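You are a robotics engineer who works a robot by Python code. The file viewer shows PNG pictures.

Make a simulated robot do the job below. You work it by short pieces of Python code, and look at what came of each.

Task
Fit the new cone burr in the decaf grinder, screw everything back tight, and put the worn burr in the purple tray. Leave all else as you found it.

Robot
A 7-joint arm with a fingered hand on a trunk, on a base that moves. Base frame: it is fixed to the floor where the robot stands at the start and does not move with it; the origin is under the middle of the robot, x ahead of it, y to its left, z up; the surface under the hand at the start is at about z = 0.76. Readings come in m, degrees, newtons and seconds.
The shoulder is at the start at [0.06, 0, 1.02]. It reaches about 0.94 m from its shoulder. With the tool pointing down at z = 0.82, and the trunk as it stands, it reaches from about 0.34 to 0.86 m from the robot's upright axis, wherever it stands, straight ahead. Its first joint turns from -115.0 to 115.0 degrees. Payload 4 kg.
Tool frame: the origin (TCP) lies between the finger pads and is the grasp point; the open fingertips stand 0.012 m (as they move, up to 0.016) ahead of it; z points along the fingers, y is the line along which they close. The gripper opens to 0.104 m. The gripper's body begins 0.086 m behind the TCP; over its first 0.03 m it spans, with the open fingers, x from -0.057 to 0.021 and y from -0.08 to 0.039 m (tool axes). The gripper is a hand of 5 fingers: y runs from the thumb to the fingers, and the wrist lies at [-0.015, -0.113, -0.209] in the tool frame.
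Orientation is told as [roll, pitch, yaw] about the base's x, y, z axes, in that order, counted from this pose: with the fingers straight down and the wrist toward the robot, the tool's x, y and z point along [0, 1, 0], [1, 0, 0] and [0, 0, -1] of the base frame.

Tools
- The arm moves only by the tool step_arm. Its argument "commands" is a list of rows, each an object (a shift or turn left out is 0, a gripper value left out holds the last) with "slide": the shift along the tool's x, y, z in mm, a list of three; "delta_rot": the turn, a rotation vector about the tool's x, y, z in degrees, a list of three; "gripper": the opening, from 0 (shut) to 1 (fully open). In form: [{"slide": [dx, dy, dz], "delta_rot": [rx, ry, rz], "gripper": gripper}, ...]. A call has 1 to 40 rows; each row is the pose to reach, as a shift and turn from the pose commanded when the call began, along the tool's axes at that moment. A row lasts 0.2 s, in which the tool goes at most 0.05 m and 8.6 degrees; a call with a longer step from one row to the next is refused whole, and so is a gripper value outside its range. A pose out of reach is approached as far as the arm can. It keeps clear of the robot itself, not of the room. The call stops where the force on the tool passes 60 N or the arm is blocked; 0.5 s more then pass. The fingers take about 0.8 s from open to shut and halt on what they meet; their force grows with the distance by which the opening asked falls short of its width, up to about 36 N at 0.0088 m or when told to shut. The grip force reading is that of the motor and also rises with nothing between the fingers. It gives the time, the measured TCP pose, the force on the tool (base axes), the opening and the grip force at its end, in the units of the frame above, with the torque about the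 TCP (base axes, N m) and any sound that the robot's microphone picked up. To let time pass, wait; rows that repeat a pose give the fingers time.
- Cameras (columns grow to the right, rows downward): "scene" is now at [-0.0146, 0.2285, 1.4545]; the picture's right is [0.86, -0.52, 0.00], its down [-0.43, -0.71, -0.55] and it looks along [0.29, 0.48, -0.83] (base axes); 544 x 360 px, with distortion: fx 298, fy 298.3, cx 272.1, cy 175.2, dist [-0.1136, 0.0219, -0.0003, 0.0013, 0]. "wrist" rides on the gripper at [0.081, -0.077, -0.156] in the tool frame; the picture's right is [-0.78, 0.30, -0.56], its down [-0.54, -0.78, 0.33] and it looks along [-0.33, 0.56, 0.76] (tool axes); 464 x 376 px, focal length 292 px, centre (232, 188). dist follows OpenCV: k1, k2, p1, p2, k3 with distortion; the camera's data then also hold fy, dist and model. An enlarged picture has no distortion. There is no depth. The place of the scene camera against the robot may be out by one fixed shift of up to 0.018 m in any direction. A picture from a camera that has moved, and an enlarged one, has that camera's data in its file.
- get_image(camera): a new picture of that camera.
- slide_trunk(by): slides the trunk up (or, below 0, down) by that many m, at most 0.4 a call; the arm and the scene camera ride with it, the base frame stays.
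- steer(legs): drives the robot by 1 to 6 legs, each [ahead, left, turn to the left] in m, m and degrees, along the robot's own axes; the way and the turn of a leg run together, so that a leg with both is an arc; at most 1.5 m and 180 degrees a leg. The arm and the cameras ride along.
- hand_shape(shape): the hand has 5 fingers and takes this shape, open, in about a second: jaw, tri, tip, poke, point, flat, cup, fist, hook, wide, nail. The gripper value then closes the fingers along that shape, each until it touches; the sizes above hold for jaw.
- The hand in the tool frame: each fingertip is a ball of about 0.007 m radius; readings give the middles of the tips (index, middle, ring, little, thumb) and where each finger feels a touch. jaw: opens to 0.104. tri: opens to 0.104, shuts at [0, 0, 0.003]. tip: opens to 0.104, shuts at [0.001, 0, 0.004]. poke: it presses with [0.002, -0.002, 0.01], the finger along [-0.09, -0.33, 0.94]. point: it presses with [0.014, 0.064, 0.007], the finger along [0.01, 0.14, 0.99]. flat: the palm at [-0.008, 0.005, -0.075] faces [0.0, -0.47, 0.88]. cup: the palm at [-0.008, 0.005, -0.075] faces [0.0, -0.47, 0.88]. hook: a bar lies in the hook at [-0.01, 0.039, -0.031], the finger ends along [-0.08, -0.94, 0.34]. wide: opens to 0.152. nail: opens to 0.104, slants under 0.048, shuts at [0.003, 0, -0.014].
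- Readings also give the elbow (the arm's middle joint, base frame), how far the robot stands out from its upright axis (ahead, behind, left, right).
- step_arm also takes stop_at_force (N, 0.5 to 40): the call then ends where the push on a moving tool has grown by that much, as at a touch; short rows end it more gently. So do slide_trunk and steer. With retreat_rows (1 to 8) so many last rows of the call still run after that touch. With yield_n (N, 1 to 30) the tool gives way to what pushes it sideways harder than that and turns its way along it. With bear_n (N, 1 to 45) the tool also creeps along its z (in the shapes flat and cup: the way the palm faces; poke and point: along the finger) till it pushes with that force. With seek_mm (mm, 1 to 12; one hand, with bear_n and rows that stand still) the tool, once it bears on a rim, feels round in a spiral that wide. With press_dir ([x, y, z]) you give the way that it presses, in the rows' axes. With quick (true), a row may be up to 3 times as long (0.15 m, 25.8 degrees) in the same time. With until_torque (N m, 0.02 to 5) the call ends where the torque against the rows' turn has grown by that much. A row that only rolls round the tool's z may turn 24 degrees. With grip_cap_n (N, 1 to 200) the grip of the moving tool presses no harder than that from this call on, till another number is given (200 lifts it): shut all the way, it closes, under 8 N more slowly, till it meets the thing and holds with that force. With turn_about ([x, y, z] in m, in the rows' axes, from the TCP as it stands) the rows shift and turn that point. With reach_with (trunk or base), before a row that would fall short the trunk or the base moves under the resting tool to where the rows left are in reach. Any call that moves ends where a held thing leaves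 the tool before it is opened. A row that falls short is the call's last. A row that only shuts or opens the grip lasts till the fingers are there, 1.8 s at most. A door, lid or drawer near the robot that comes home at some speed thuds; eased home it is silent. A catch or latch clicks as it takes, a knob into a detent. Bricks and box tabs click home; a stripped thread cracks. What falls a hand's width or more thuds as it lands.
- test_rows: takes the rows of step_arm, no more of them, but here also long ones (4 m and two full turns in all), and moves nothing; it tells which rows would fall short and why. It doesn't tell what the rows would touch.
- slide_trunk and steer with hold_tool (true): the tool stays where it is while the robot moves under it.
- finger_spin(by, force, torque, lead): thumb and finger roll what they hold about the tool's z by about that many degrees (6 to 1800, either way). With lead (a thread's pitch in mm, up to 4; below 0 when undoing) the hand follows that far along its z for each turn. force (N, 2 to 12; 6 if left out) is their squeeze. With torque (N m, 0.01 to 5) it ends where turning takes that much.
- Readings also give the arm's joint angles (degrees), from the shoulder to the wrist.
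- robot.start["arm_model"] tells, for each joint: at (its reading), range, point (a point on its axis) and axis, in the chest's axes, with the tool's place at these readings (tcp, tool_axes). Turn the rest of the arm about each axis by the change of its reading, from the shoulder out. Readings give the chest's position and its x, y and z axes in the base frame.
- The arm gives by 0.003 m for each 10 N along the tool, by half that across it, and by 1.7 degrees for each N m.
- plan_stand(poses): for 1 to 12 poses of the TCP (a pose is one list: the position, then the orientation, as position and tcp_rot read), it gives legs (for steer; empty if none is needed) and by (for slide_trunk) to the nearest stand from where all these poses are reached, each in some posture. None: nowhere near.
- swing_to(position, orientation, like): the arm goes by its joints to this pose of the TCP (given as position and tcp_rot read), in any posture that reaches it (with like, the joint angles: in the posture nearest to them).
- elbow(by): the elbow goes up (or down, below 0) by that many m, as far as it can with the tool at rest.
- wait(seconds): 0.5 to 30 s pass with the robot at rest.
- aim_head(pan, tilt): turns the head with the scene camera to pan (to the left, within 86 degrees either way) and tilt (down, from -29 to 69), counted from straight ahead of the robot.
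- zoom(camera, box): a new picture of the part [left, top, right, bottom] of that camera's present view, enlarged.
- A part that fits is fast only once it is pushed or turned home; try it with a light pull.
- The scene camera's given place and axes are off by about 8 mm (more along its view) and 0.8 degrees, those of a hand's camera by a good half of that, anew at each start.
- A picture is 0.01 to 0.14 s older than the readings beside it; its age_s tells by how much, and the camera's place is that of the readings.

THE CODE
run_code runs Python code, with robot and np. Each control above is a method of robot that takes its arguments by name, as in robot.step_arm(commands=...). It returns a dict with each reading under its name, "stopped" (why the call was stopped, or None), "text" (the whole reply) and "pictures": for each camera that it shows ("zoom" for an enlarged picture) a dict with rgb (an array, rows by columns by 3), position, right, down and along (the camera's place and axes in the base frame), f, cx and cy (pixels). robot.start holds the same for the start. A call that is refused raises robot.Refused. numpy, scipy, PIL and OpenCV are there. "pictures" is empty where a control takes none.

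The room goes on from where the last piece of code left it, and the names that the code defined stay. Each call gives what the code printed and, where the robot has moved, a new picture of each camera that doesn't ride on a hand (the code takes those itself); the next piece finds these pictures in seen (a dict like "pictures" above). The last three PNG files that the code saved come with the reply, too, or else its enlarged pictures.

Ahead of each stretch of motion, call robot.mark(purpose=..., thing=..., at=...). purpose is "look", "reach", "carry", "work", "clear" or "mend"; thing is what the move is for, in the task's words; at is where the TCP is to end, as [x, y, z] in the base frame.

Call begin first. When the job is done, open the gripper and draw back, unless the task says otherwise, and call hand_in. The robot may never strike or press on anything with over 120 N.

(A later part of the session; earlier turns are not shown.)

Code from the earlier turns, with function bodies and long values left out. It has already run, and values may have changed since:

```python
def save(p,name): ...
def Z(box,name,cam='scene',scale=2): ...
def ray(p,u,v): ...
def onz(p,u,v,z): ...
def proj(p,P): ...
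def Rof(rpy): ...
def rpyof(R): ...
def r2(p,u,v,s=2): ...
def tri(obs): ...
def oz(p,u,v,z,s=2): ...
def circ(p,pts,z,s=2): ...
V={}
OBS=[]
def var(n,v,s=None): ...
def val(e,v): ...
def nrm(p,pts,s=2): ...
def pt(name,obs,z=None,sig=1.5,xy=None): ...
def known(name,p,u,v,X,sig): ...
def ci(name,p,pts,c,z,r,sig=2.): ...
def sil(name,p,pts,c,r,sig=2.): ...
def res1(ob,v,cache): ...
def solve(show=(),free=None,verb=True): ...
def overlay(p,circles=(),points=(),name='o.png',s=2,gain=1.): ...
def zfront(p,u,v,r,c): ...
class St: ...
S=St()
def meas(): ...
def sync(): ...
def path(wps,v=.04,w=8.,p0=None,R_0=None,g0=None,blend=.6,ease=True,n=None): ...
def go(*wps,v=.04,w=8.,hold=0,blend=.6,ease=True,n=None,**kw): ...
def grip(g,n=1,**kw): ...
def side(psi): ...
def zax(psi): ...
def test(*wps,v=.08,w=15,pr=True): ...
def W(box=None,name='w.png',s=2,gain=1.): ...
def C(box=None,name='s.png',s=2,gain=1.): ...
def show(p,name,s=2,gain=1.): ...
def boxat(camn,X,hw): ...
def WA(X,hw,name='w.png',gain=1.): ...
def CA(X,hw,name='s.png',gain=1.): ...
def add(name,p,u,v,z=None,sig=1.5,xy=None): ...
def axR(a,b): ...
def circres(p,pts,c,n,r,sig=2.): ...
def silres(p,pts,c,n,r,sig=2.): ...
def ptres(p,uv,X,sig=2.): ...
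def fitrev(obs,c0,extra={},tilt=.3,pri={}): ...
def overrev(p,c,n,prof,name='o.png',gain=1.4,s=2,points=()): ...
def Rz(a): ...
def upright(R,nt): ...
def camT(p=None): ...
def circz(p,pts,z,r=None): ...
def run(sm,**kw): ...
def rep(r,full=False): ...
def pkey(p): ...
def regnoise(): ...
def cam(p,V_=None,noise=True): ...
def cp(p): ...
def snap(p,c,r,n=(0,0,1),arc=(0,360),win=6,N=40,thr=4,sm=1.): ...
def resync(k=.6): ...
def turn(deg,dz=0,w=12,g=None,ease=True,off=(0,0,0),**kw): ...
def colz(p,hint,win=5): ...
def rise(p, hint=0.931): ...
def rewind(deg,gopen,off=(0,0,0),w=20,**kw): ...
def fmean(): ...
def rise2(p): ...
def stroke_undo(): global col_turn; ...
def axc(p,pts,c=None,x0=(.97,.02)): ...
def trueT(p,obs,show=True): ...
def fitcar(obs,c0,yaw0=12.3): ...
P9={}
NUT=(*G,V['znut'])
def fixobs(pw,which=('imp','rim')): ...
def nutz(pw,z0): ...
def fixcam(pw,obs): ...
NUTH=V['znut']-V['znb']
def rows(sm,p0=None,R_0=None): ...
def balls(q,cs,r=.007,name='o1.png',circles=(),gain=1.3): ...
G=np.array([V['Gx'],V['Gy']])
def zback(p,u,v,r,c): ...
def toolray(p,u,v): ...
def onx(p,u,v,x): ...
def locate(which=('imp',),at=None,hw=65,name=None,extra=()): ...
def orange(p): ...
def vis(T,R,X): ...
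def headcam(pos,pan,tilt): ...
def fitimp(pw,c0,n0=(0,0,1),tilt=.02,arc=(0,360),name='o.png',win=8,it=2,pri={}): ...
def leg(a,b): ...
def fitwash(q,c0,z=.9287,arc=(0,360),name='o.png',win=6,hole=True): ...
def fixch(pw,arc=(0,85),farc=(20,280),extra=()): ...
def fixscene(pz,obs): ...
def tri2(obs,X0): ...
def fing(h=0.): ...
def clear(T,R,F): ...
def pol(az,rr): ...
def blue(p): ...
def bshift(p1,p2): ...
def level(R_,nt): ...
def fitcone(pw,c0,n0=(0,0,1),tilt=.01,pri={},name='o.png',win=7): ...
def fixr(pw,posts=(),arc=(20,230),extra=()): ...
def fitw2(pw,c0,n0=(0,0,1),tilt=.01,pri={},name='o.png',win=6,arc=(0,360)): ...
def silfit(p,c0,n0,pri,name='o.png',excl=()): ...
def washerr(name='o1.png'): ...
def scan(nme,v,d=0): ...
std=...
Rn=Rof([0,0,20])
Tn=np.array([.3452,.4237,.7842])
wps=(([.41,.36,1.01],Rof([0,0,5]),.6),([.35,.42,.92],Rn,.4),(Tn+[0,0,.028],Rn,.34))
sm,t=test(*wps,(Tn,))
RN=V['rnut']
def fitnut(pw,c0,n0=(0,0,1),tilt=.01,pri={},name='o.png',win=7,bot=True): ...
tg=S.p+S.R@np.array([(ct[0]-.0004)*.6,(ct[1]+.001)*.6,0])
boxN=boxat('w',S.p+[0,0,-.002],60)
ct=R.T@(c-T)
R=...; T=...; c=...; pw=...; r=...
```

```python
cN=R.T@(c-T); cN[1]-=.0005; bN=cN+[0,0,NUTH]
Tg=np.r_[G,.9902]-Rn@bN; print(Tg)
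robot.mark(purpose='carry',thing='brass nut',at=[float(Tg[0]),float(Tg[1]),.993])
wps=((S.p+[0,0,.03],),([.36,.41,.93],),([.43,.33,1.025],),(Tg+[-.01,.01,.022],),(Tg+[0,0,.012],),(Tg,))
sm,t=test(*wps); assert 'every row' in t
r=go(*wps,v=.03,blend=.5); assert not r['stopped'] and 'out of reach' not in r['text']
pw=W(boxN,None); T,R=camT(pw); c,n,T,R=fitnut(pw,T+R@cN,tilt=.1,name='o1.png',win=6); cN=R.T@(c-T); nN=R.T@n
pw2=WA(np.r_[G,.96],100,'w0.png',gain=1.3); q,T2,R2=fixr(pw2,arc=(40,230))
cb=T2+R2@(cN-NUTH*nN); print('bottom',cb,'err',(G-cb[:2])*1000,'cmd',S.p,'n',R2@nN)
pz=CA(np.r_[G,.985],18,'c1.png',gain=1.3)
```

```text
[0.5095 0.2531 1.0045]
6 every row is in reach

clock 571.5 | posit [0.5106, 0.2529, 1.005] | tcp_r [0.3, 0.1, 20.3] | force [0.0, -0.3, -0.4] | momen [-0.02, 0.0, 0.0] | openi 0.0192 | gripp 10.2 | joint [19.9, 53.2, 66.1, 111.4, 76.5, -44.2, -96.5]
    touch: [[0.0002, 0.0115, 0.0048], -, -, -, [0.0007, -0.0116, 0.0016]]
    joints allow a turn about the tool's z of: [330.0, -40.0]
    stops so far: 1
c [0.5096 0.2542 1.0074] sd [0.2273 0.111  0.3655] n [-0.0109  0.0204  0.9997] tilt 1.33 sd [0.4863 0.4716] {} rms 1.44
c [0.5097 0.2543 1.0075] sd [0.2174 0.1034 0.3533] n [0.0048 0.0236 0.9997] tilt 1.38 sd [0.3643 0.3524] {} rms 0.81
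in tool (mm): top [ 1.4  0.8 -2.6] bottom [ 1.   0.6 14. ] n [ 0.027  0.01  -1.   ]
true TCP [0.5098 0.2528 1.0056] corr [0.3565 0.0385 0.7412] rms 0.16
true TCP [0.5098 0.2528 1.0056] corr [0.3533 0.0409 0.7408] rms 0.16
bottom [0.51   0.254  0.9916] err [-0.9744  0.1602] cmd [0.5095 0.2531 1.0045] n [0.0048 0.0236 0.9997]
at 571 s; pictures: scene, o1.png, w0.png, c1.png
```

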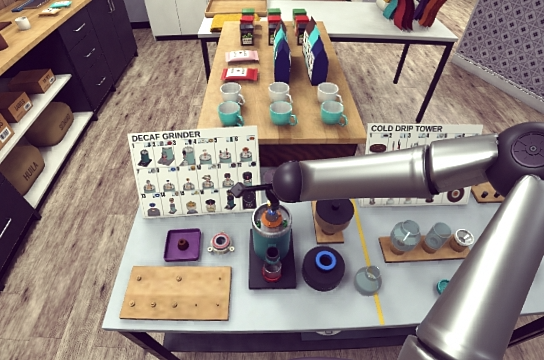

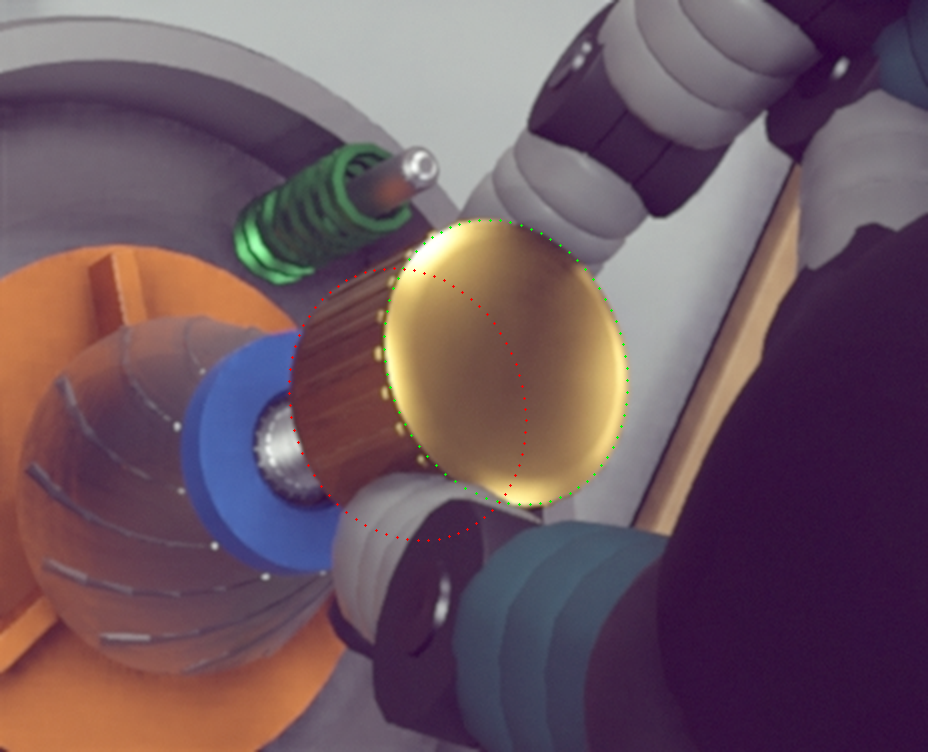

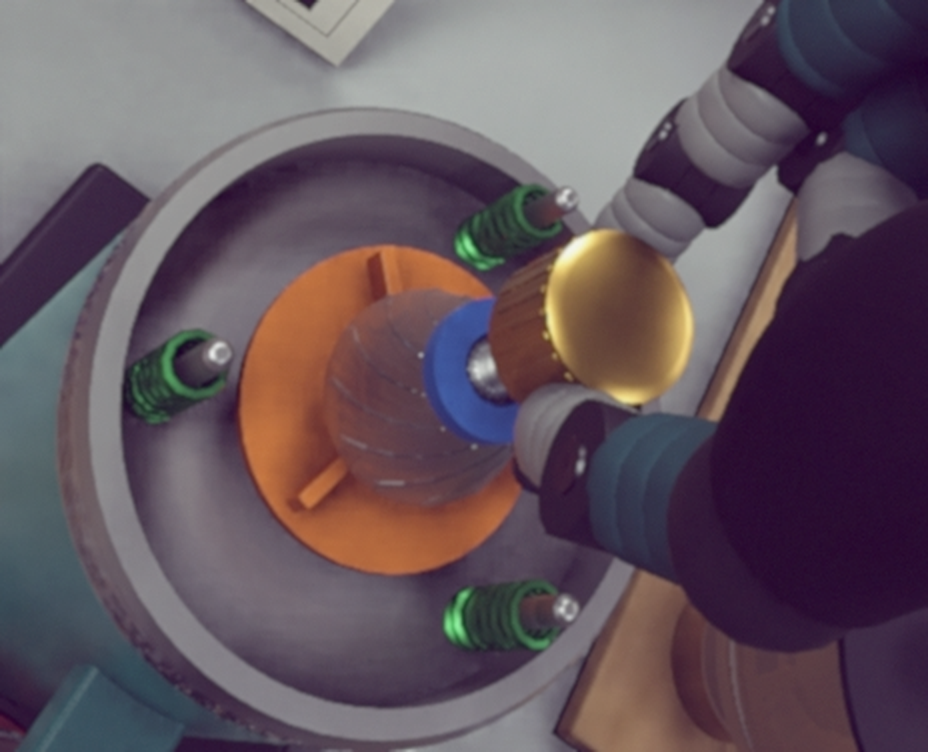

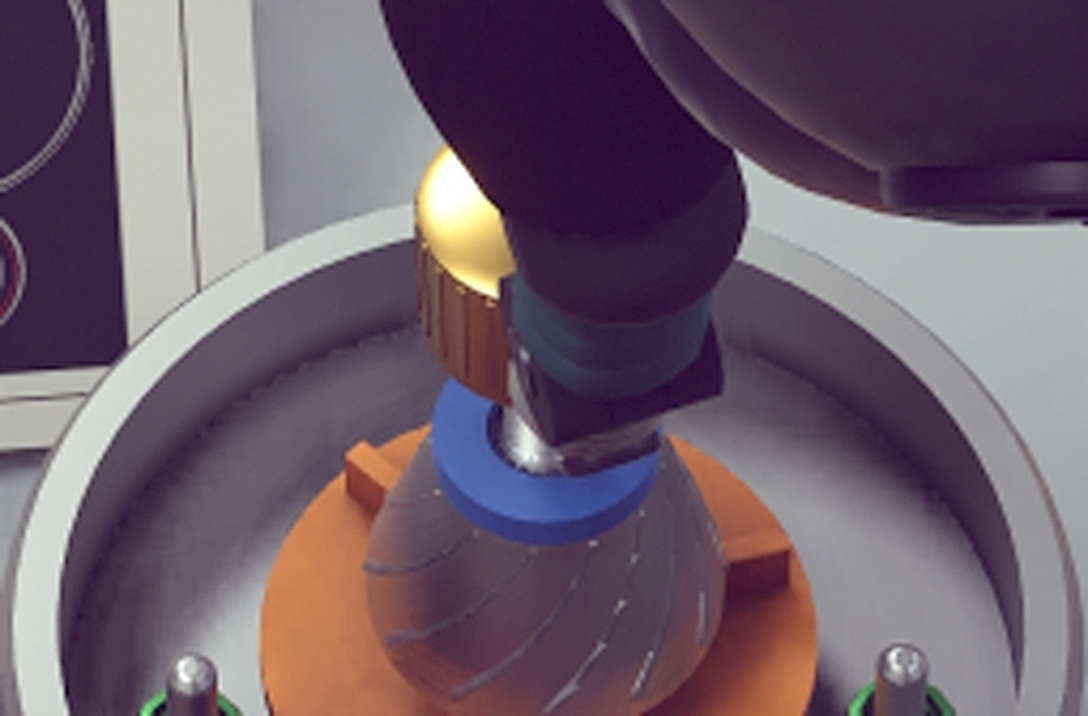

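```python
d=np.array([-.0007,0,0])
r=go((S.p+d+[0,0,-.002],),(np.r_[(S.p+d)[:2],.988],),v=.002,ease=False,blend=0,stop_at_force=3); print(S.p)
def nutstate(name='o1.png',arc=None,posts=()):
    pw2=WA(np.r_[G,.965],90,None); az=np.degrees(np.arctan2(*(np.array(pw2['position'])[:2]-G)[::-1]))
    q,T2,R2=fixr(pw2,posts,arc=arc or (az-110,az+90)); return q,T2,R2
q,T2,R2=nutstate(); c,n,T,R=fitnut(q,T2+R2@cN,tilt=.1,win=6); print('nut top',c,'n',n)
pz=CA(np.r_[G,.98],18,'c1.png',gain=1.3)
```

```text
clock 573.9 | posit [0.5108, 0.252, 0.9922] | tcp_r [0.3, 0.0, 20.3] | force [0.9, 1.1, 0.9] | momen [0.03, -0.03, 0.03] | openi 0.0194 | gripp 10.3 | joint [19.1, 54.5, 64.5, 111.7, 73.5, -43.9, -94.1]
    touch: [[-0.0002, 0.0114, 0.0036], -, -, -, [0.0004, -0.0107, 0.0021]]
    joints allow a turn about the tool's z of: [330.0, -30.0]
    stops so far: 1
    stopped in row 9: the force on the tool changed by as much as was asked; the commanded pose now lies on the row's line, as far along as the tool got
[0.5088 0.2531 0.9922]
true TCP [0.5094 0.2523 0.9919] corr [-0.2121 -0.3087  0.816 ] rms 0.2
true TCP [0.5094 0.2523 0.9919] corr [-0.2055 -0.3086  0.8094] rms 0.2
c [0.5096 0.254  0.9948] sd [0.3289 0.1556 0.5323] n [0.002  0.0128 0.9999] tilt 0.74 sd [0.5395 0.5696] {} rms 0.91
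c [0.5094 0.2542 0.9952] sd [0.3246 0.1502 0.5211] n [0.0057 0.0161 0.9999] tilt 0.98 sd [0.5332 0.5353] {} rms 0.51
in tool (mm): top [ 1.8  0.6 -3.3] bottom [ 1.4  0.5 13.3] n [ 0.019  0.011 -1.   ]
nut top [0.5094 0.2542 0.9952] n [0.0057 0.0161 0.9999]
at 574 s; pictures: scene, o.png, c1.png
```

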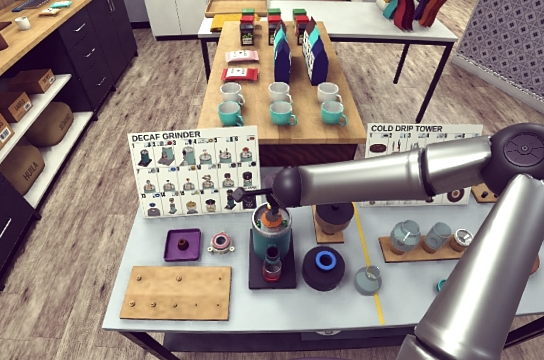

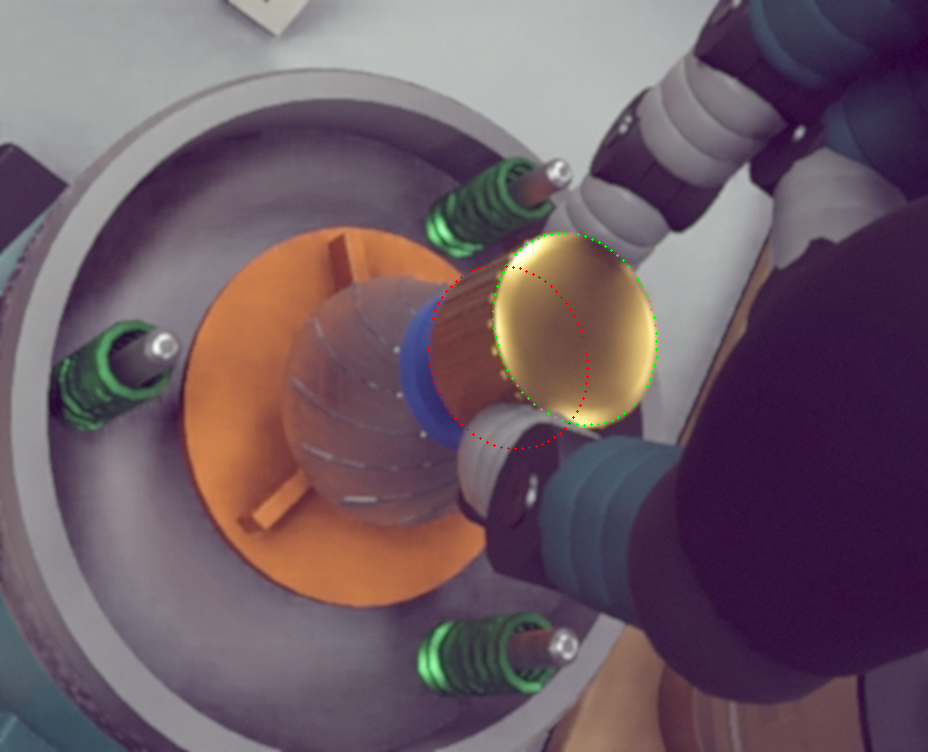

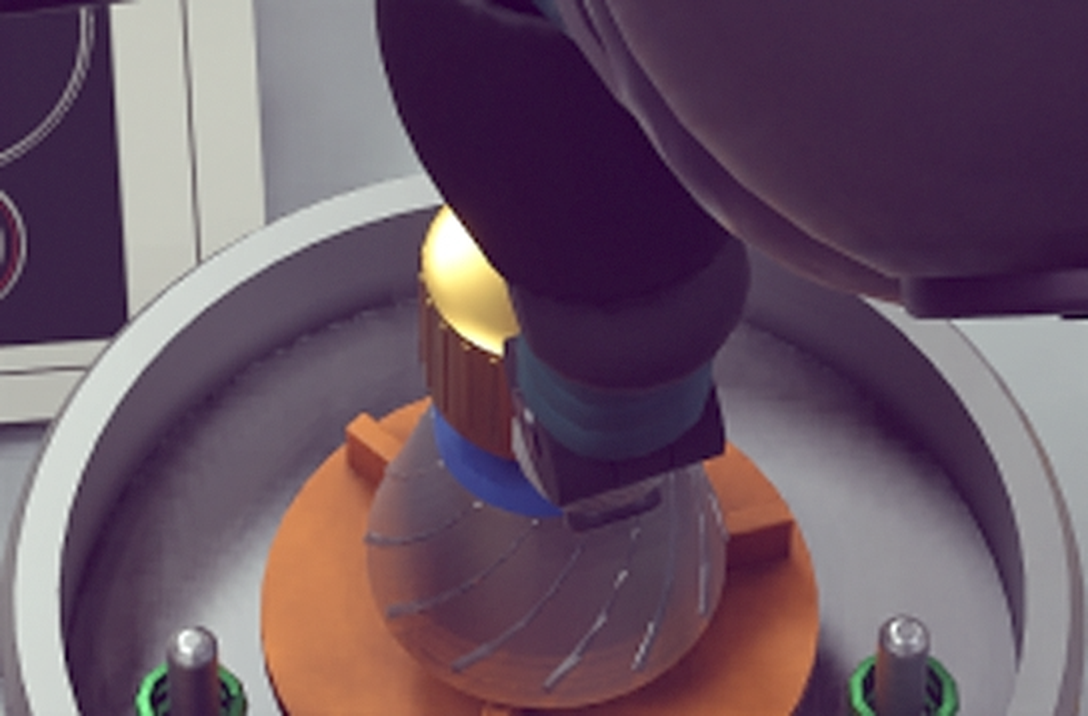

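```python
robot.mark(purpose='work',thing='brass nut',at=[float(G[0]),float(G[1]),.9875])
cN=R.T@(c-T); ta=[float(cN[0]*.85),float(cN[1]*.5),0.]; piv=S.p+S.R@ta
r=turn(-230,dz=-.0008,w=12,bear_n=2.5,until_torque=.2,turn_about=ta); print(S.turned,r['fingertips'])
z=S.p[2]; S.p=piv-S.R@ta; S.p[2]=z
pw2=W(None,'w0.png',gain=1.2)
```

```text
clock 578.6 | posit [0.5101, 0.2556, 0.9917] | tcp_r [0.2, -0.3, 150.2] | force [0.0, 2.1, 1.5] | momen [-0.03, 0.02, 0.02] | openi 0.0186 | gripp 9.7 | joint [6.0, 68.1, 54.8, 65.9, 162.8, -82.3, 67.7]
    touch: [[0.0001, 0.0123, 0.0041], -, -, -, [-0.0005, -0.0115, 0.0024]]
    joints allow a turn about the tool's z of: [100.0, -260.0]
    stops so far: 1
-230 [[0.0007, 0.0149, 0.0034], [-0.0085, -0.0033, -0.0584], [-0.0248, -0.0038, -0.0661], [-0.0367, -0.0049, -0.0706], [0.0005, -0.0172, 0.0025]]
at 579 s; pictures: scene, w0.png
```

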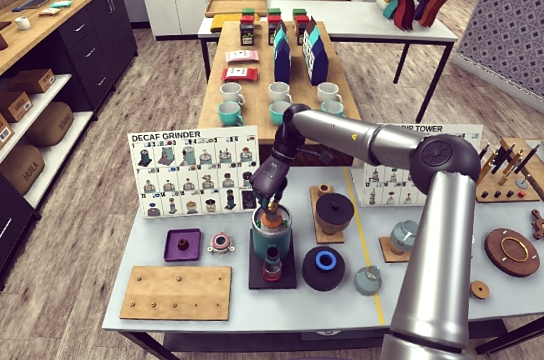

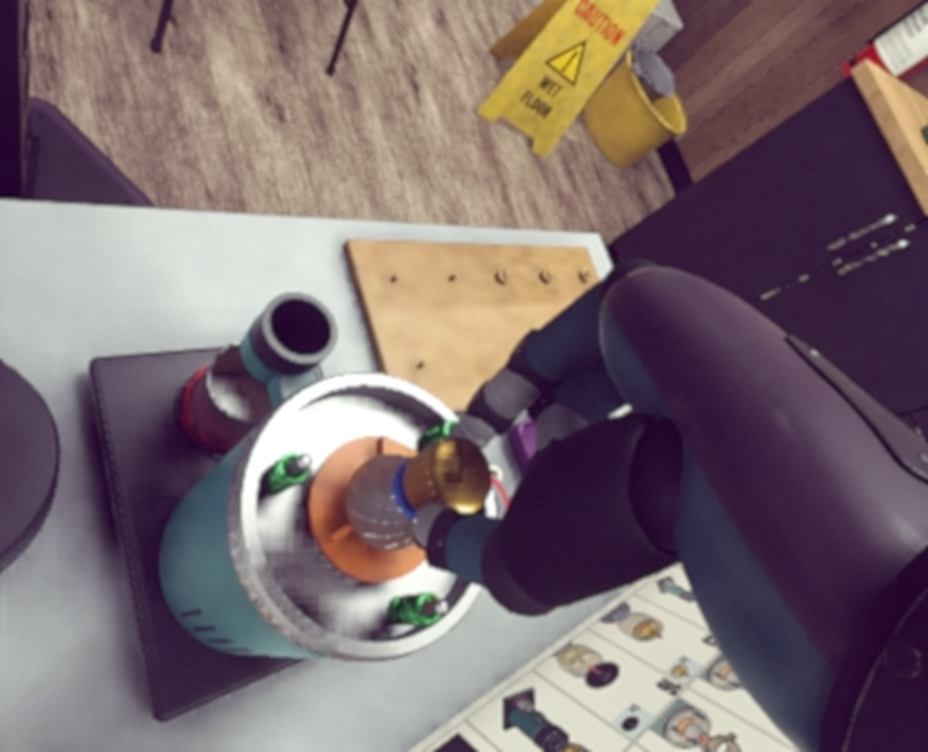

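```python
pz=CA(np.r_[G,.97],25,'c1.png',gain=1.3); show(OBS[123]['p'],'a1.png',2,1.3)
q,T2,R2=nutstate(); c,n,T,R=fitnut(q,T2+R2@cN,tilt=.1,win=6); print('nut top',c,'n',n,'cmd',S.p)
```

```text
true TCP [0.5099 0.255  0.9911] corr [-0.3341 -0.6293  1.9749] rms 0.6
true TCP [0.51   0.255  0.9913] corr [-0.3224 -0.5742  2.1058] rms 0.47
c [0.5087 0.2542 0.995 ] sd [0.1197 0.3708 0.5361] n [0.0051 0.0079 1.    ] tilt 0.54 sd [0.5769 0.7631] {} rms 0.98
c [0.5087 0.2542 0.995 ] sd [0.1195 0.3649 0.5274] n [-0.0069  0.0026  1.    ] tilt 0.42 sd [0.5563 0.7085] {} rms 0.69
in tool (mm): top [ 1.4  0.7 -3.7] bottom [ 1.3  0.5 12.9] n [ 0.003  0.012 -1.   ]
nut top [0.5087 0.2542 0.995 ] n [-0.0069  0.0026  1.    ] cmd [0.5096 0.2558 0.9904]
at 579 s; pictures: c1.png, a1.png, o.png
```

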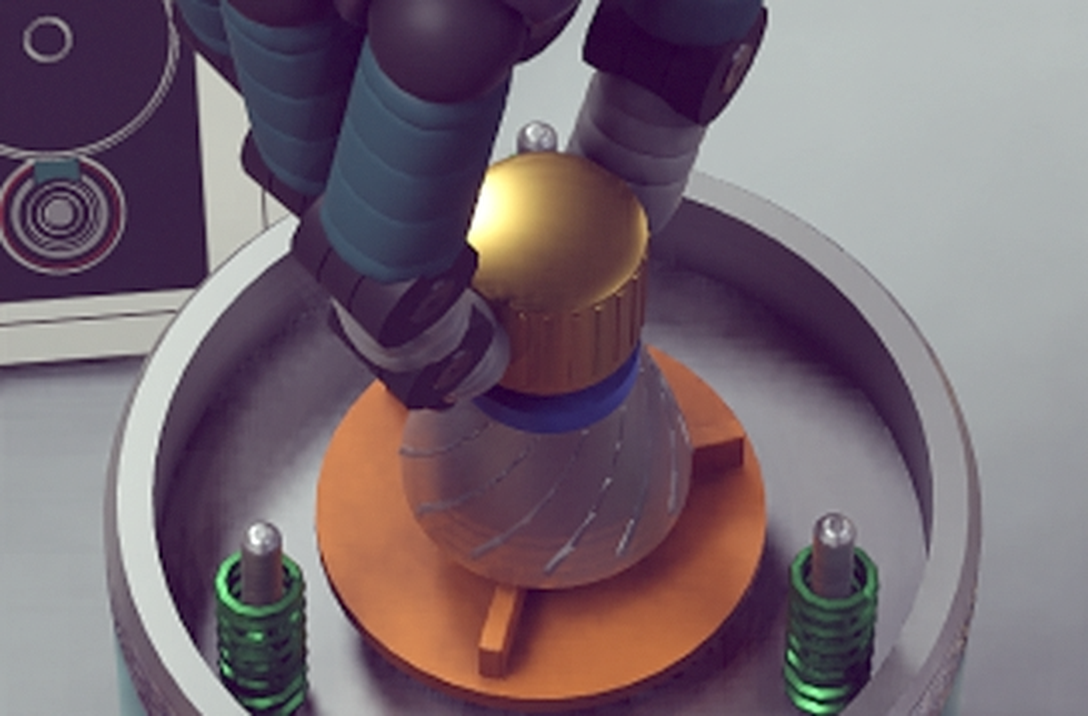

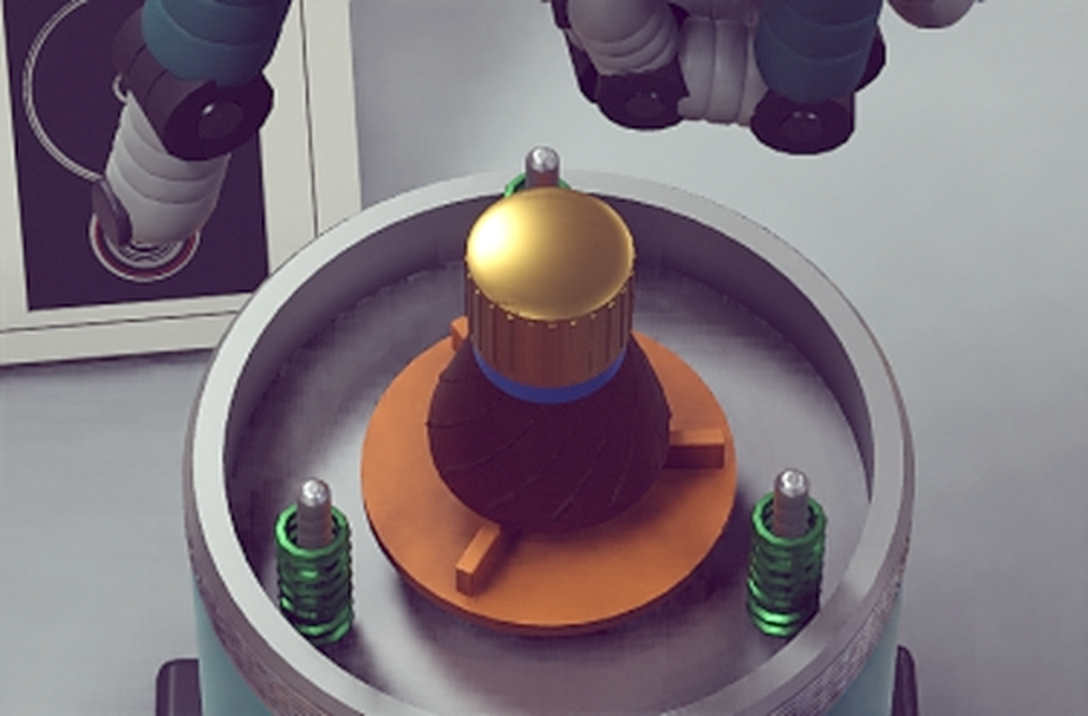

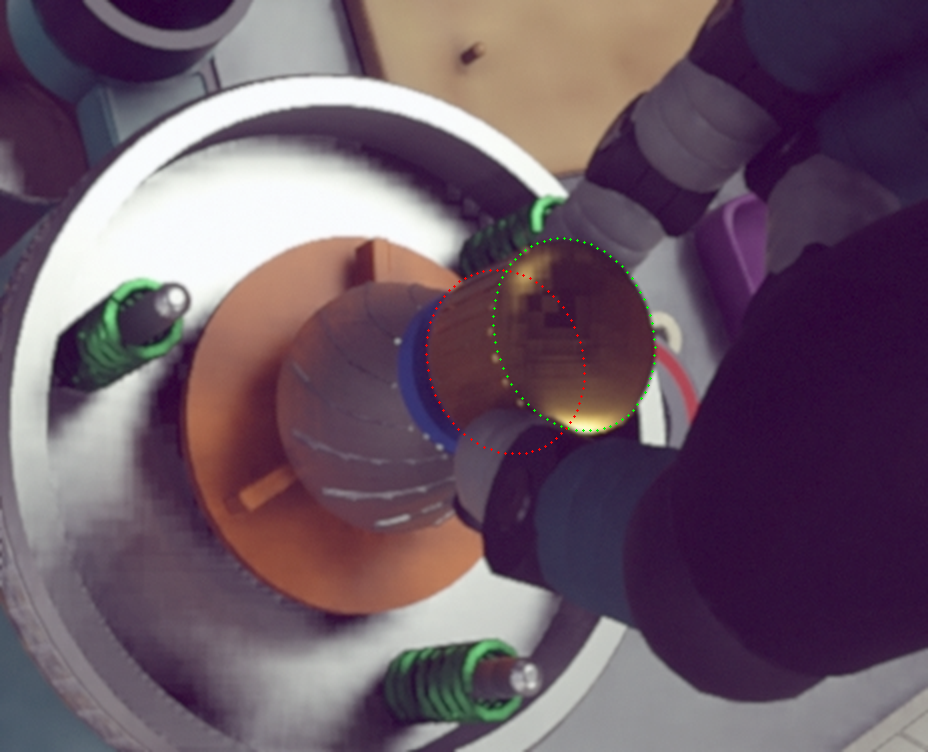

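```python
import inspect
print(S.p, rpyof(S.R), S.g)
print(S.r['text'])
```

```text
[0.5096 0.2558 0.9904] [  0.   0. 150.] 0.0
clock: 578.6
position: [0.5101, 0.2556, 0.9917]
tcp_rot: [0.2, -0.3, 150.2]
force: [0.0, 2.1, 1.5]
moment: [-0.03, 0.02, 0.02]
opening: 0.0186
gripper_force: 9.7
shape: tip
fingertips: [[0.0007, 0.0149, 0.0034], [-0.0085, -0.0033, -0.0584], [-0.0248, -0.0038, -0.0661], [-0.0367, -0.0049, -0.0706], [0.0005, -0.0172, 0.0025]]
touch: [[0.0001, 0.0123, 0.0041], -, -, -, [-0.0005, -0.0115, 0.0024]]
joint angles: [6.0, 68.1, 54.8, 65.9, 162.8, -82.3, 67.7]
elbow: [0.3889, -0.0296, 1.3188]
joints allow a turn about the tool's z of: [100.0, -260.0]
trunk travel left (down, up): [-0.768, 0.222]
robot x, y, heading: [0.0076, 0.0034, 0.7]
stands out: [0.678, 0.276, 0.315, 0.276]
chest position: [0.0086, 0.0036, 1.1893]
chest axes: [[1.0, 0.0074, -0.0019], [-0.0074, 1.0, -0.0011], [0.0019, 0.0011, 1.0]]
head pan, tilt: [10.1, 48.0]
stops so far: 1
at 579 s; pictures: none, as the robot has not moved
```

```python
robot.mark(purpose='work',thing='brass nut',at=[.509,.2545,.990])
r=rewind(250,.32,off=np.array([-.0008,-.0007,0.]))
q,T2,R2=nutstate()
pw=WA(np.r_[G,.988],45,None)
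print('true TCP',T2,rpyof(R2),'S',S.p,rpyof(S.R))
pz=CA(np.r_[G,.975],25,'s.png')
show(pw,'w.png',2,1.)
```

```text
clock 582.8 | posit [0.5103, 0.2551, 0.9907] | tcp_r [0.1, -0.3, 40.0] | force [-0.7, 1.2, 0.7] | momen [0.05, 0.0, 0.04] | openi 0.0335 | gripp 0.0 | joint [22.0, 52.8, 61.2, 110.2, 82.5, -27.0, -120.4]
    joints allow a turn about the tool's z of: [350.0, 0.0]
    stops so far: 1
true TCP [0.5096 0.2537 0.9914] corr [-0.4723  0.0673  0.4859] rms 0.16
true TCP [0.5096 0.2537 0.9914] corr [-0.4744  0.0681  0.4933] rms 0.16
true TCP [0.5096 0.2537 0.9914] [ 0.1599 -0.2237 39.9704] S [0.5088 0.2551 0.9904] [ 0.  0. 40.]
at 583 s; pictures: scene, s.png, w.png
```

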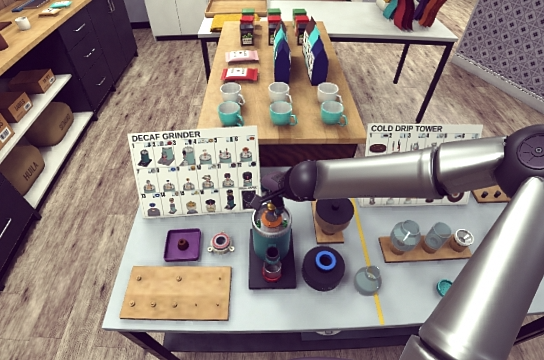

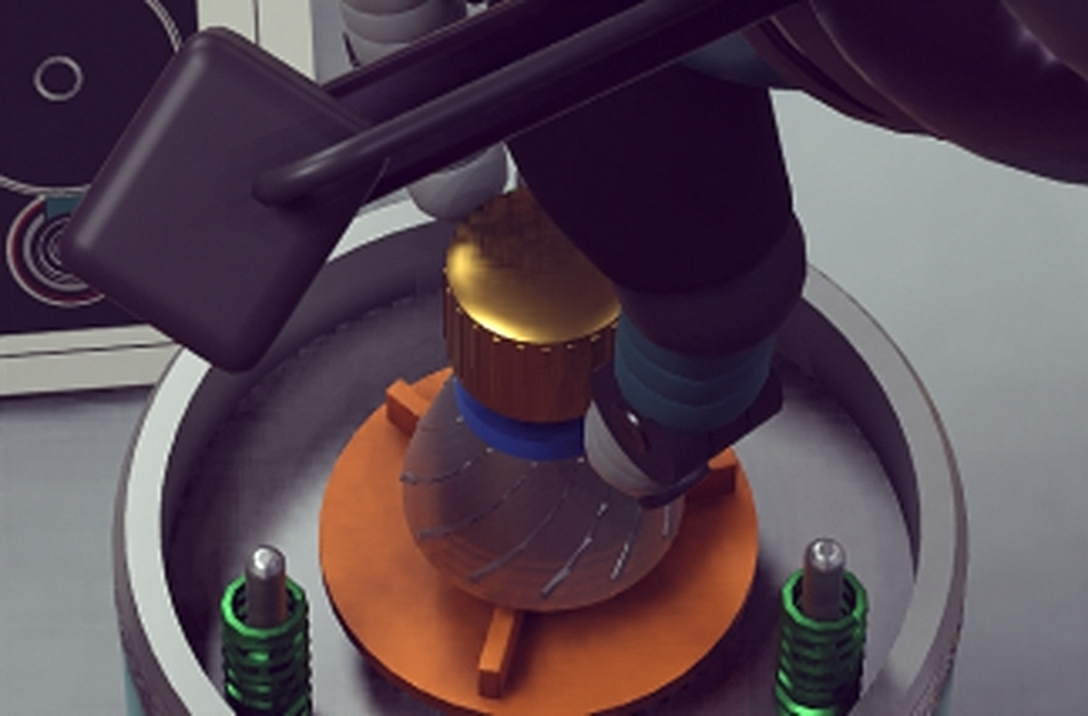

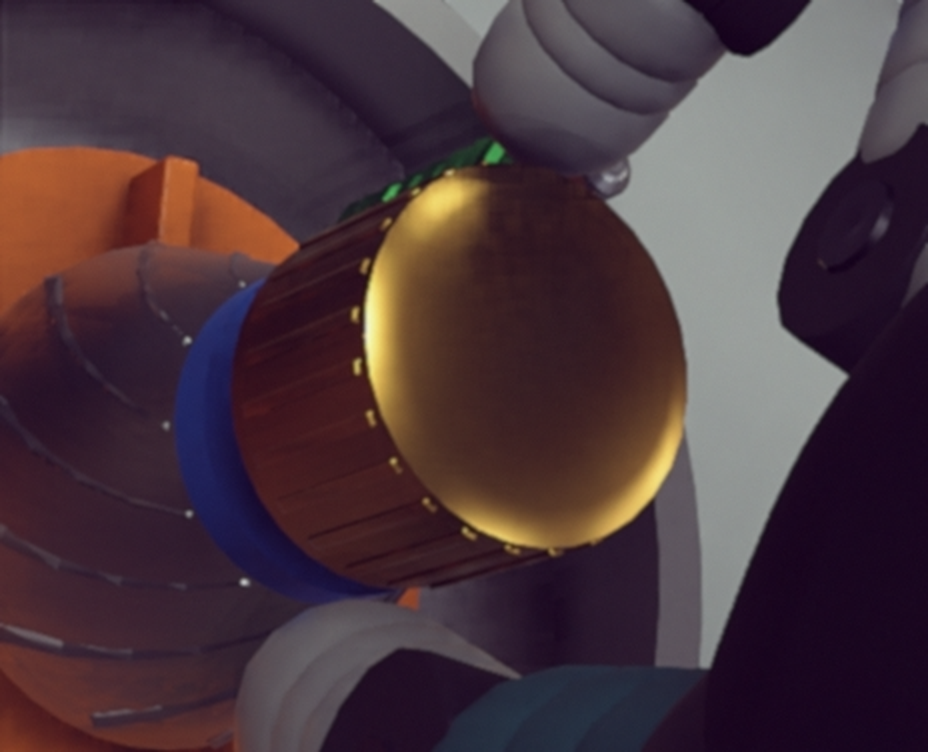

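```python
def nuth(z0):
    q,T2,R2=nutstate(); pw=WA(np.r_[G,.988],45,None)
    c,n,T,R=fitnut(pw,camT(pw)[0]+camT(pw)[1]@R2.T@(np.r_[G,z0]-T2),tilt=.03,win=9)
    ct=T2+R2@R.T@(c-T); print('nut top true',ct); return ct,T2,R2
ct,T2,R2=nuth(.9945)
```

```text
true TCP [0.5096 0.2537 0.9914] corr [-0.4681  0.0696  0.4735] rms 0.16
true TCP [0.5096 0.2537 0.9914] corr [-0.4706  0.0664  0.4846] rms 0.16
c [0.5097 0.2541 0.9945] sd [0.175  0.0375 0.259 ] n [0.0014 0.0101 0.9999] tilt 0.58 sd [0.2893 0.2215] {} rms 0.71
c [0.5098 0.2541 0.9944] sd [0.1726 0.0373 0.254 ] n [0.0038 0.0113 0.9999] tilt 0.68 sd [0.2849 0.2235] {} rms 0.4
in tool (mm): top [ 0.5  0.1 -3.5] bottom [ 0.4 -0.2 13.1] n [ 0.009  0.014 -1.   ]
nut top true [0.5093 0.2542 0.9949]
at 583 s; pictures: o.png
```

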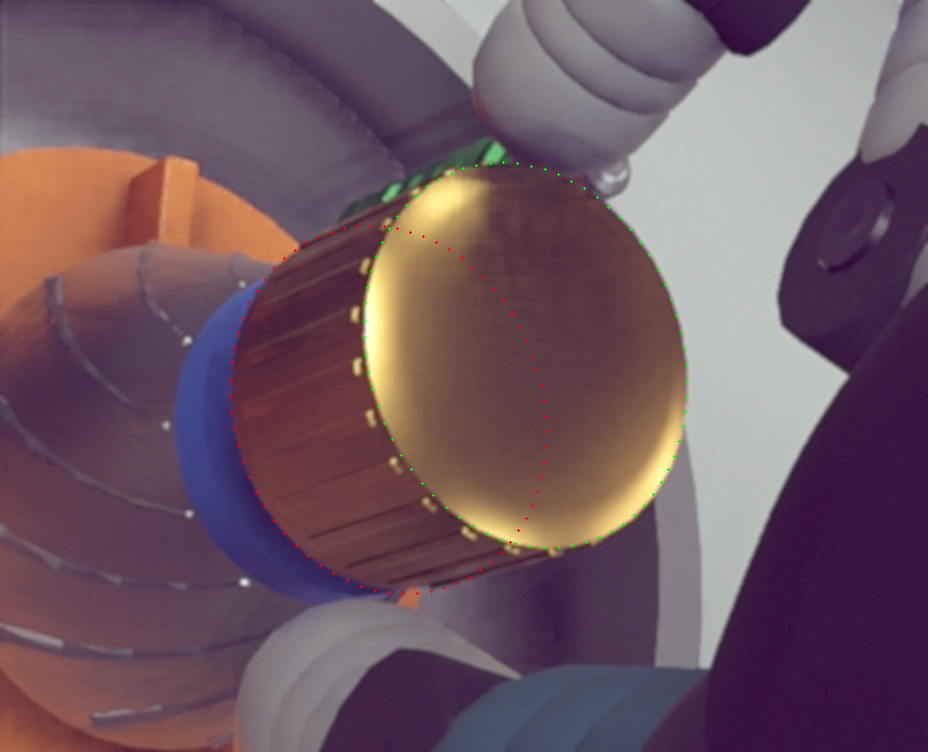

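```python
grip(0,grip_cap_n=12)
r=turn(-250,dz=-.0009,w=16,bear_n=2.5,until_torque=.2); print(S.turned,r['stopped'],S.p)
if not r['stopped']:
    r=rewind(250,.32)
    ct,T2,R2=nuth(.994); print(S.p)
```

```text
clock 584.2 | posit [0.5107, 0.253, 0.9911] | tcp_r [0.1, -0.2, 39.7] | force [1.8, -1.2, 0.1] | momen [0.02, 0.03, -0.01] | openi 0.0178 | gripp 6.4 | joint [22.1, 52.9, 61.2, 110.2, 82.5, -27.0, -120.3]
    mean force: [0.64, 0.01, 0.05]
    touch: [[0.0021, 0.0112, 0.0038], -, -, -, [0.001, -0.0134, 0.003]]
    joints allow a turn about the tool's z of: [350.0, 0.0]
    stops so far: 1
clock 588.1 | posit [0.5094, 0.2554, 0.9897] | tcp_r [0.1, -0.3, 150.4] | force [0.9, 2.2, 2.0] | momen [0.02, 0.05, 0.06] | openi 0.0184 | gripp 11.8 | joint [5.1, 67.1, 52.2, 66.2, 165.1, -81.6, 66.1]
    touch: [[0.0006, 0.0112, 0.0043], -, -, -, [0.0003, -0.0119, 0.0027]]
    joints allow a turn about the tool's z of: [100.0, -260.0]
    stops so far: 1
-250 None [0.5088 0.2551 0.9893]
clock 592.2 | posit [0.509, 0.2551, 0.9892] | tcp_r [0.0, -0.1, 40.3] | force [0.2, 0.3, -0.2] | momen [0.04, 0.0, 0.01] | openi 0.0369 | gripp 0.0 | joint [22.1, 53.4, 61.4, 110.2, 81.8, -27.2, -120.3]
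    joints allow a turn about the tool's z of: [350.0, 0.0]
    stops so far: 1
true TCP [0.5091 0.254  0.9893] corr [-0.4975 -0.1597  0.243 ] rms 0.14
true TCP [0.5091 0.2541 0.9893] corr [-0.4967 -0.1543  0.2338] rms 0.15
c [0.5098 0.2542 0.9938] sd [0.1752 0.0383 0.2557] n [0.001  0.0079 1.    ] tilt 0.46 sd [0.2849 0.2233] {} rms 1.39
c [0.5098 0.2543 0.9938] sd [0.1732 0.0373 0.2521] n [0.003  0.0101 0.9999] tilt 0.6 sd [0.2818 0.2215] {} rms 0.43
in tool (mm): top [-0.1  0.2 -4.8] bottom [-0.2 -0.  11.8] n [ 0.008  0.014 -1.   ]
nut top true [0.5093 0.2541 0.9941]
[0.5088 0.2551 0.9893]
at 592 s; pictures: scene, o.png
```

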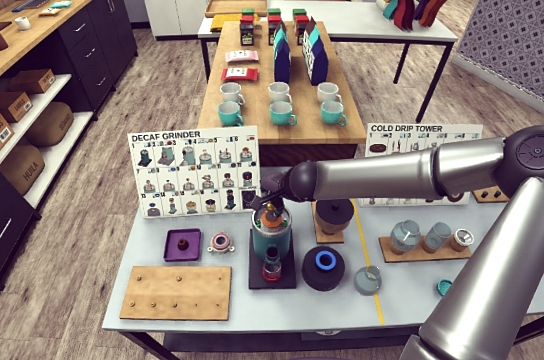

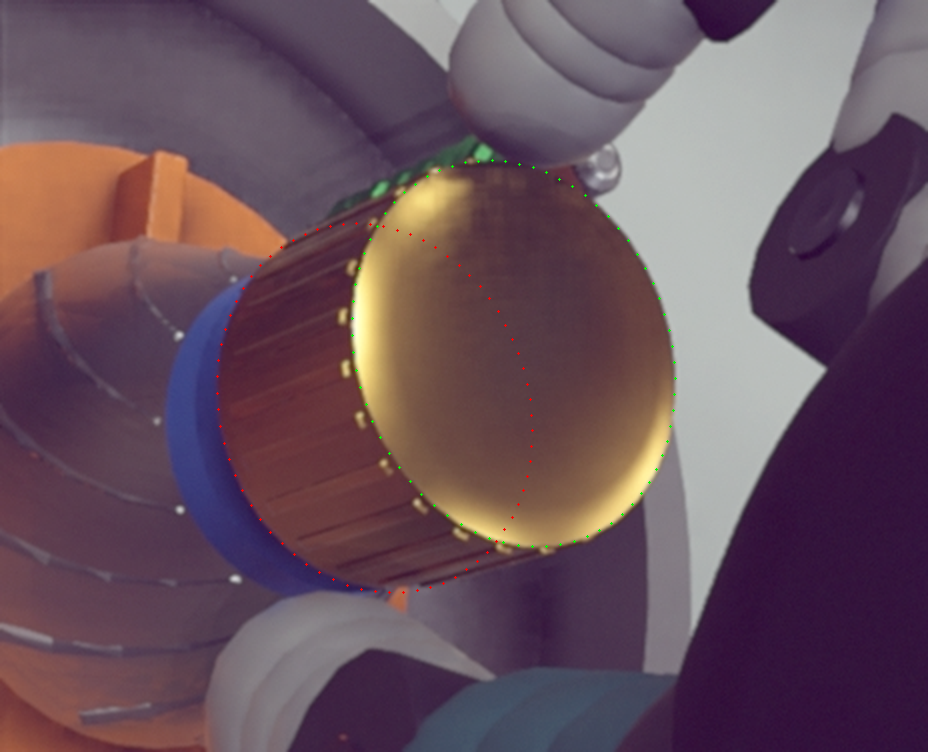

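```python
for i in range(3):
    grip(0,grip_cap_n=14)
    r=turn(-250,dz=-.00087,w=20,until_torque=.2); print(S.turned,r['stopped'],S.p)
    if r['stopped']: break
    r=rewind(250,.32)
ct,T2,R2=nuth(.9915); print(S.p)
```

```text
clock 593.8 | posit [0.5089, 0.2552, 0.989] | tcp_r [0.3, -0.2, 40.0] | force [-0.7, 0.4, -0.6] | momen [0.05, -0.01, 0.01] | openi 0.0208 | gripp 12.4 | joint [22.2, 53.4, 61.4, 110.2, 81.8, -27.2, -120.1]
    mean force: [-0.14, -0.01, 0.05]
    touch: [[-0.0002, 0.0104, 0.0039], -, -, -, [0.0011, -0.0124, 0.0021]]
    joints allow a turn about the tool's z of: [350.0, 0.0]
    stops so far: 1
clock 597.2 | posit [0.5094, 0.2553, 0.9877] | tcp_r [0.4, -0.3, 150.0] | force [2.0, 3.3, 2.2] | momen [0.01, 0.0, 0.04] | openi 0.0187 | gripp 13.8 | joint [11.1, 77.8, 72.4, 66.3, 145.3, -86.6, 77.4]
    touch: [[0.001, 0.0111, 0.0038], -, -, -, [0.0007, -0.0119, 0.0027]]
    joints allow a turn about the tool's z of: [100.0, -270.0]
    stops so far: 1
-250 None [0.5088 0.2551 0.9884]
clock 601.8 | posit [0.5103, 0.2533, 0.9871] | tcp_r [0.1, -0.1, 40.0] | force [0.6, -0.7, -0.3] | momen [-0.03, 0.01, 0.01] | openi 0.0332 | gripp 0.1 | joint [20.4, 51.5, 58.4, 110.2, 82.2, -24.9, -118.9]
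    joints allow a turn about the tool's z of: [350.0, 0.0]
    stops so far: 1
clock 603.4 | posit [0.5111, 0.254, 0.9871] | tcp_r [0.1, -0.1, 39.8] | force [0.7, 0.4, -0.3] | momen [0.01, -0.06, -0.04] | openi 0.0164 | gripp 9.8 | joint [20.4, 51.5, 58.4, 110.2, 82.0, -24.9, -118.6]
    mean force: [0.88, -0.42, -0.05]
    touch: [[0.003, 0.01, 0.0052], -, -, -, [-0.0003, -0.012, 0.0026]]
    joints allow a turn about the tool's z of: [350.0, 0.0]
    stops so far: 1
clock 606.7 | posit [0.5097, 0.2554, 0.9862] | tcp_r [0.2, -0.3, 150.5] | force [0.5, 2.6, -0.2] | momen [0.02, 0.04, 0.03] | openi 0.0171 | gripp 14.0 | joint [10.7, 77.0, 71.0, 66.2, 146.7, -86.1, 76.1]
    touch: [[0.001, 0.0108, 0.0043], -, -, -, [-0.0005, -0.0122, 0.0025]]
    joints allow a turn about the tool's z of: [100.0, -270.0]
    stops so far: 1
-250 None [0.5088 0.2551 0.9875]
clock 610.9 | posit [0.5105, 0.2542, 0.9869] | tcp_r [0.1, -0.1, 40.3] | force [0.8, 0.9, -0.2] | momen [0.05, 0.01, -0.01] | openi 0.0358 | gripp 0.1 | joint [22.0, 53.9, 61.1, 110.1, 81.1, -27.3, -120.0]
    joints allow a turn about the tool's z of: [350.0, -10.0]
    stops so far: 1
clock 612.3 | posit [0.5107, 0.2542, 0.9867] | tcp_r [0.2, 0.0, 40.2] | force [-0.3, 0.2, -0.4] | momen [0.01, -0.01, 0.0] | openi 0.0211 | gripp 14.4 | joint [22.0, 53.9, 61.1, 110.1, 81.3, -27.3, -120.0]
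    mean force: [-0.02, 0.05, 0.22]
    touch: [[0.0001, 0.0114, 0.0027], -, -, -, [0.001, -0.0115, 0.0037]]
    joints allow a turn about the tool's z of: [350.0, -10.0]
    stops so far: 1
clock 615.7 | posit [0.5112, 0.255, 0.9861] | tcp_r [0.1, -0.3, 149.9] | force [0.4, 3.5, 0.2] | momen [0.03, 0.03, 0.03] | openi 0.0201 | gripp 13.9 | joint [11.2, 78.2, 72.6, 66.3, 145.0, -86.2, 77.2]
    touch: [[-0.0001, 0.0117, 0.004], -, -, -, [0.0015, -0.0119, 0.0023]]
    joints allow a turn about the tool's z of: [100.0, -270.0]
    stops so far: 1
-250 None [0.5088 0.2551 0.9867]
clock 619.9 | posit [0.5099, 0.2547, 0.985] | tcp_r [0.1, -0.2, 40.2] | force [0.2, 0.1, -0.2] | momen [0.04, -0.03, 0.0] | openi 0.0349 | gripp 0.1 | joint [20.3, 52.0, 58.3, 110.2, 81.3, -25.0, -118.4]
    joints allow a turn about the tool's z of: [350.0, 0.0]
    stops so far: 1
true TCP [0.5093 0.2538 0.9852] corr [ 0.3205 -1.4584  0.2634] rms 0.27
true TCP [0.5093 0.2538 0.9852] corr [ 0.3194 -1.4589  0.255 ] rms 0.28
c [0.5086 0.2556 0.9918] sd [0.1824 0.0383 0.2645] n [0.0032 0.0076 1.    ] tilt 0.47 sd [0.3114 0.2277] {} rms 1.58
c [0.5086 0.2557 0.9918] sd [0.1791 0.0371 0.2587] n [0.0062 0.01   0.9999] tilt 0.68 sd [0.2872 0.2271] {} rms 0.68
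in tool (mm): top [ 0.5  0.  -6.8] bottom [ 0.4 -0.2  9.8] n [ 0.006  0.013 -1.   ]
nut top true [0.5089 0.2542 0.992 ]
[0.5088 0.2551 0.9867]
at 620 s; pictures: scene, o.png
```

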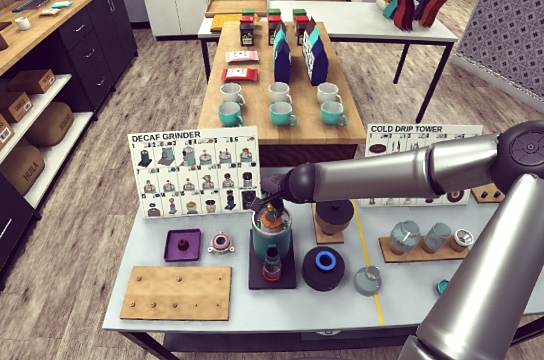

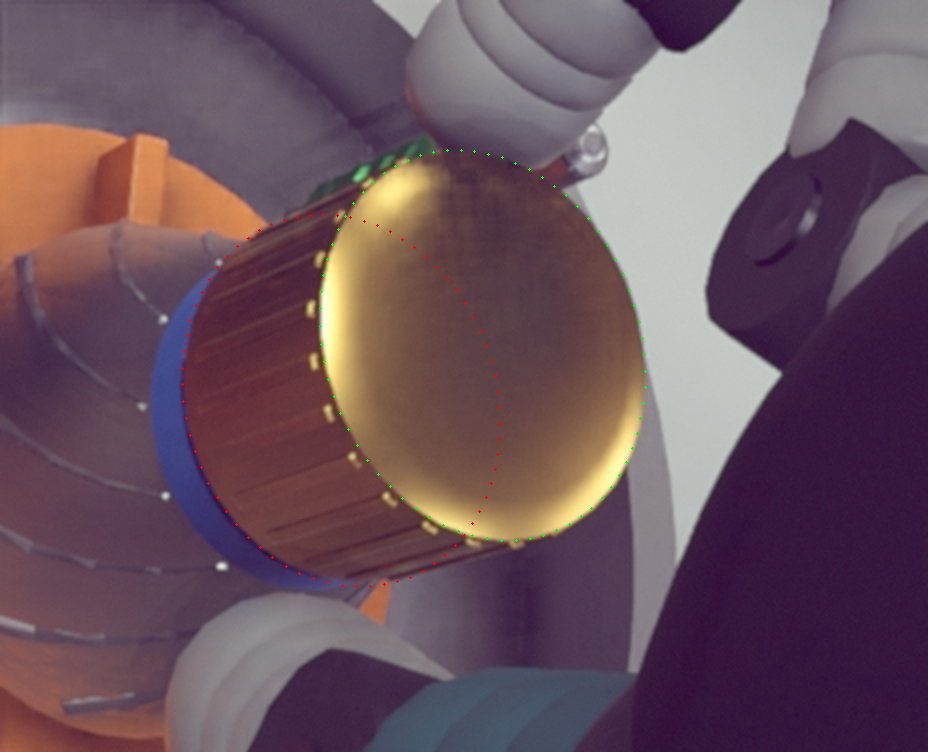

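```python
for i in range(2):
    grip(0,grip_cap_n=24)
    r=turn(-250,dz=-.0007,w=18,until_torque=.2); print(S.turned,r['stopped'],S.p)
    if r['stopped']: break
    r=rewind(250,.32,off=np.array([0,0,.0008]))
ct,T2,R2=nuth(.9902); print(S.p)
pz=CA(np.r_[G,.97],25,'s.png')
```

```text
clock 621.5 | posit [0.5108, 0.2525, 0.9845] | tcp_r [0.1, -0.1, 39.9] | force [1.5, -3.0, 0.1] | momen [0.05, -0.04, -0.01] | openi 0.0165 | gripp 23.4 | joint [20.4, 52.1, 58.3, 110.2, 81.0, -25.0, -118.1]
    mean force: [0.64, -0.61, 0.06]
    touch: [[0.0022, 0.0108, 0.0047], -, -, -, [0.0013, -0.0122, 0.0017]]
    joints allow a turn about the tool's z of: [350.0, 0.0]
    stops so far: 1
clock 625.4 | posit [0.5088, 0.2549, 0.9846] | tcp_r [0.2, -0.4, 155.2] | force [-0.6, 1.7, -0.4] | momen [0.0, -0.02, 0.22] | openi 0.0146 | gripp 24.5 | joint [9.1, 77.4, 70.3, 64.4, 146.5, -88.9, 72.0]
    touch: [[-0.0007, 0.0119, 0.0037], -, -, -, [-0.0025, -0.0124, 0.0025]]
    joints allow a turn about the tool's z of: [110.0, -270.0]
    stops so far: 1
    stopped in row 15: the torque grew by the amount asked; the commanded pose is now the measured one
-244.79997868107165 stopped in row 15: the torque grew by the amount asked; the commanded pose is now the measured one [0.5088 0.2551 0.986 ]
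true TCP [0.5087 0.2549 0.9842] corr [-0.1664 -0.4648  2.0037] rms 0.53
true TCP [0.5087 0.2549 0.9842] corr [-0.155  -0.4714  2.0279] rms 0.56
c [0.5088 0.2548 0.9885] sd [0.0852 0.1863 0.2762] n [-0.0063 -0.0085  0.9999] tilt 0.61 sd [0.3131 0.433 ] {} rms 2.21
c [0.5088 0.2549 0.9885] sd [0.0779 0.1791 0.2624] n [-0.0124 -0.0041  0.9999] tilt 0.75 sd [0.3054 0.445 ] {} rms 0.92
in tool (mm): top [ 0.5 -0.  -6.3] bottom [ 0.3 -0.3 10.3] n [ 0.01   0.017 -1.   ]
nut top true [0.5086 0.2544 0.9905]
[0.5088 0.2551 0.986 ]
at 625 s; pictures: scene, o.png, s.png
```

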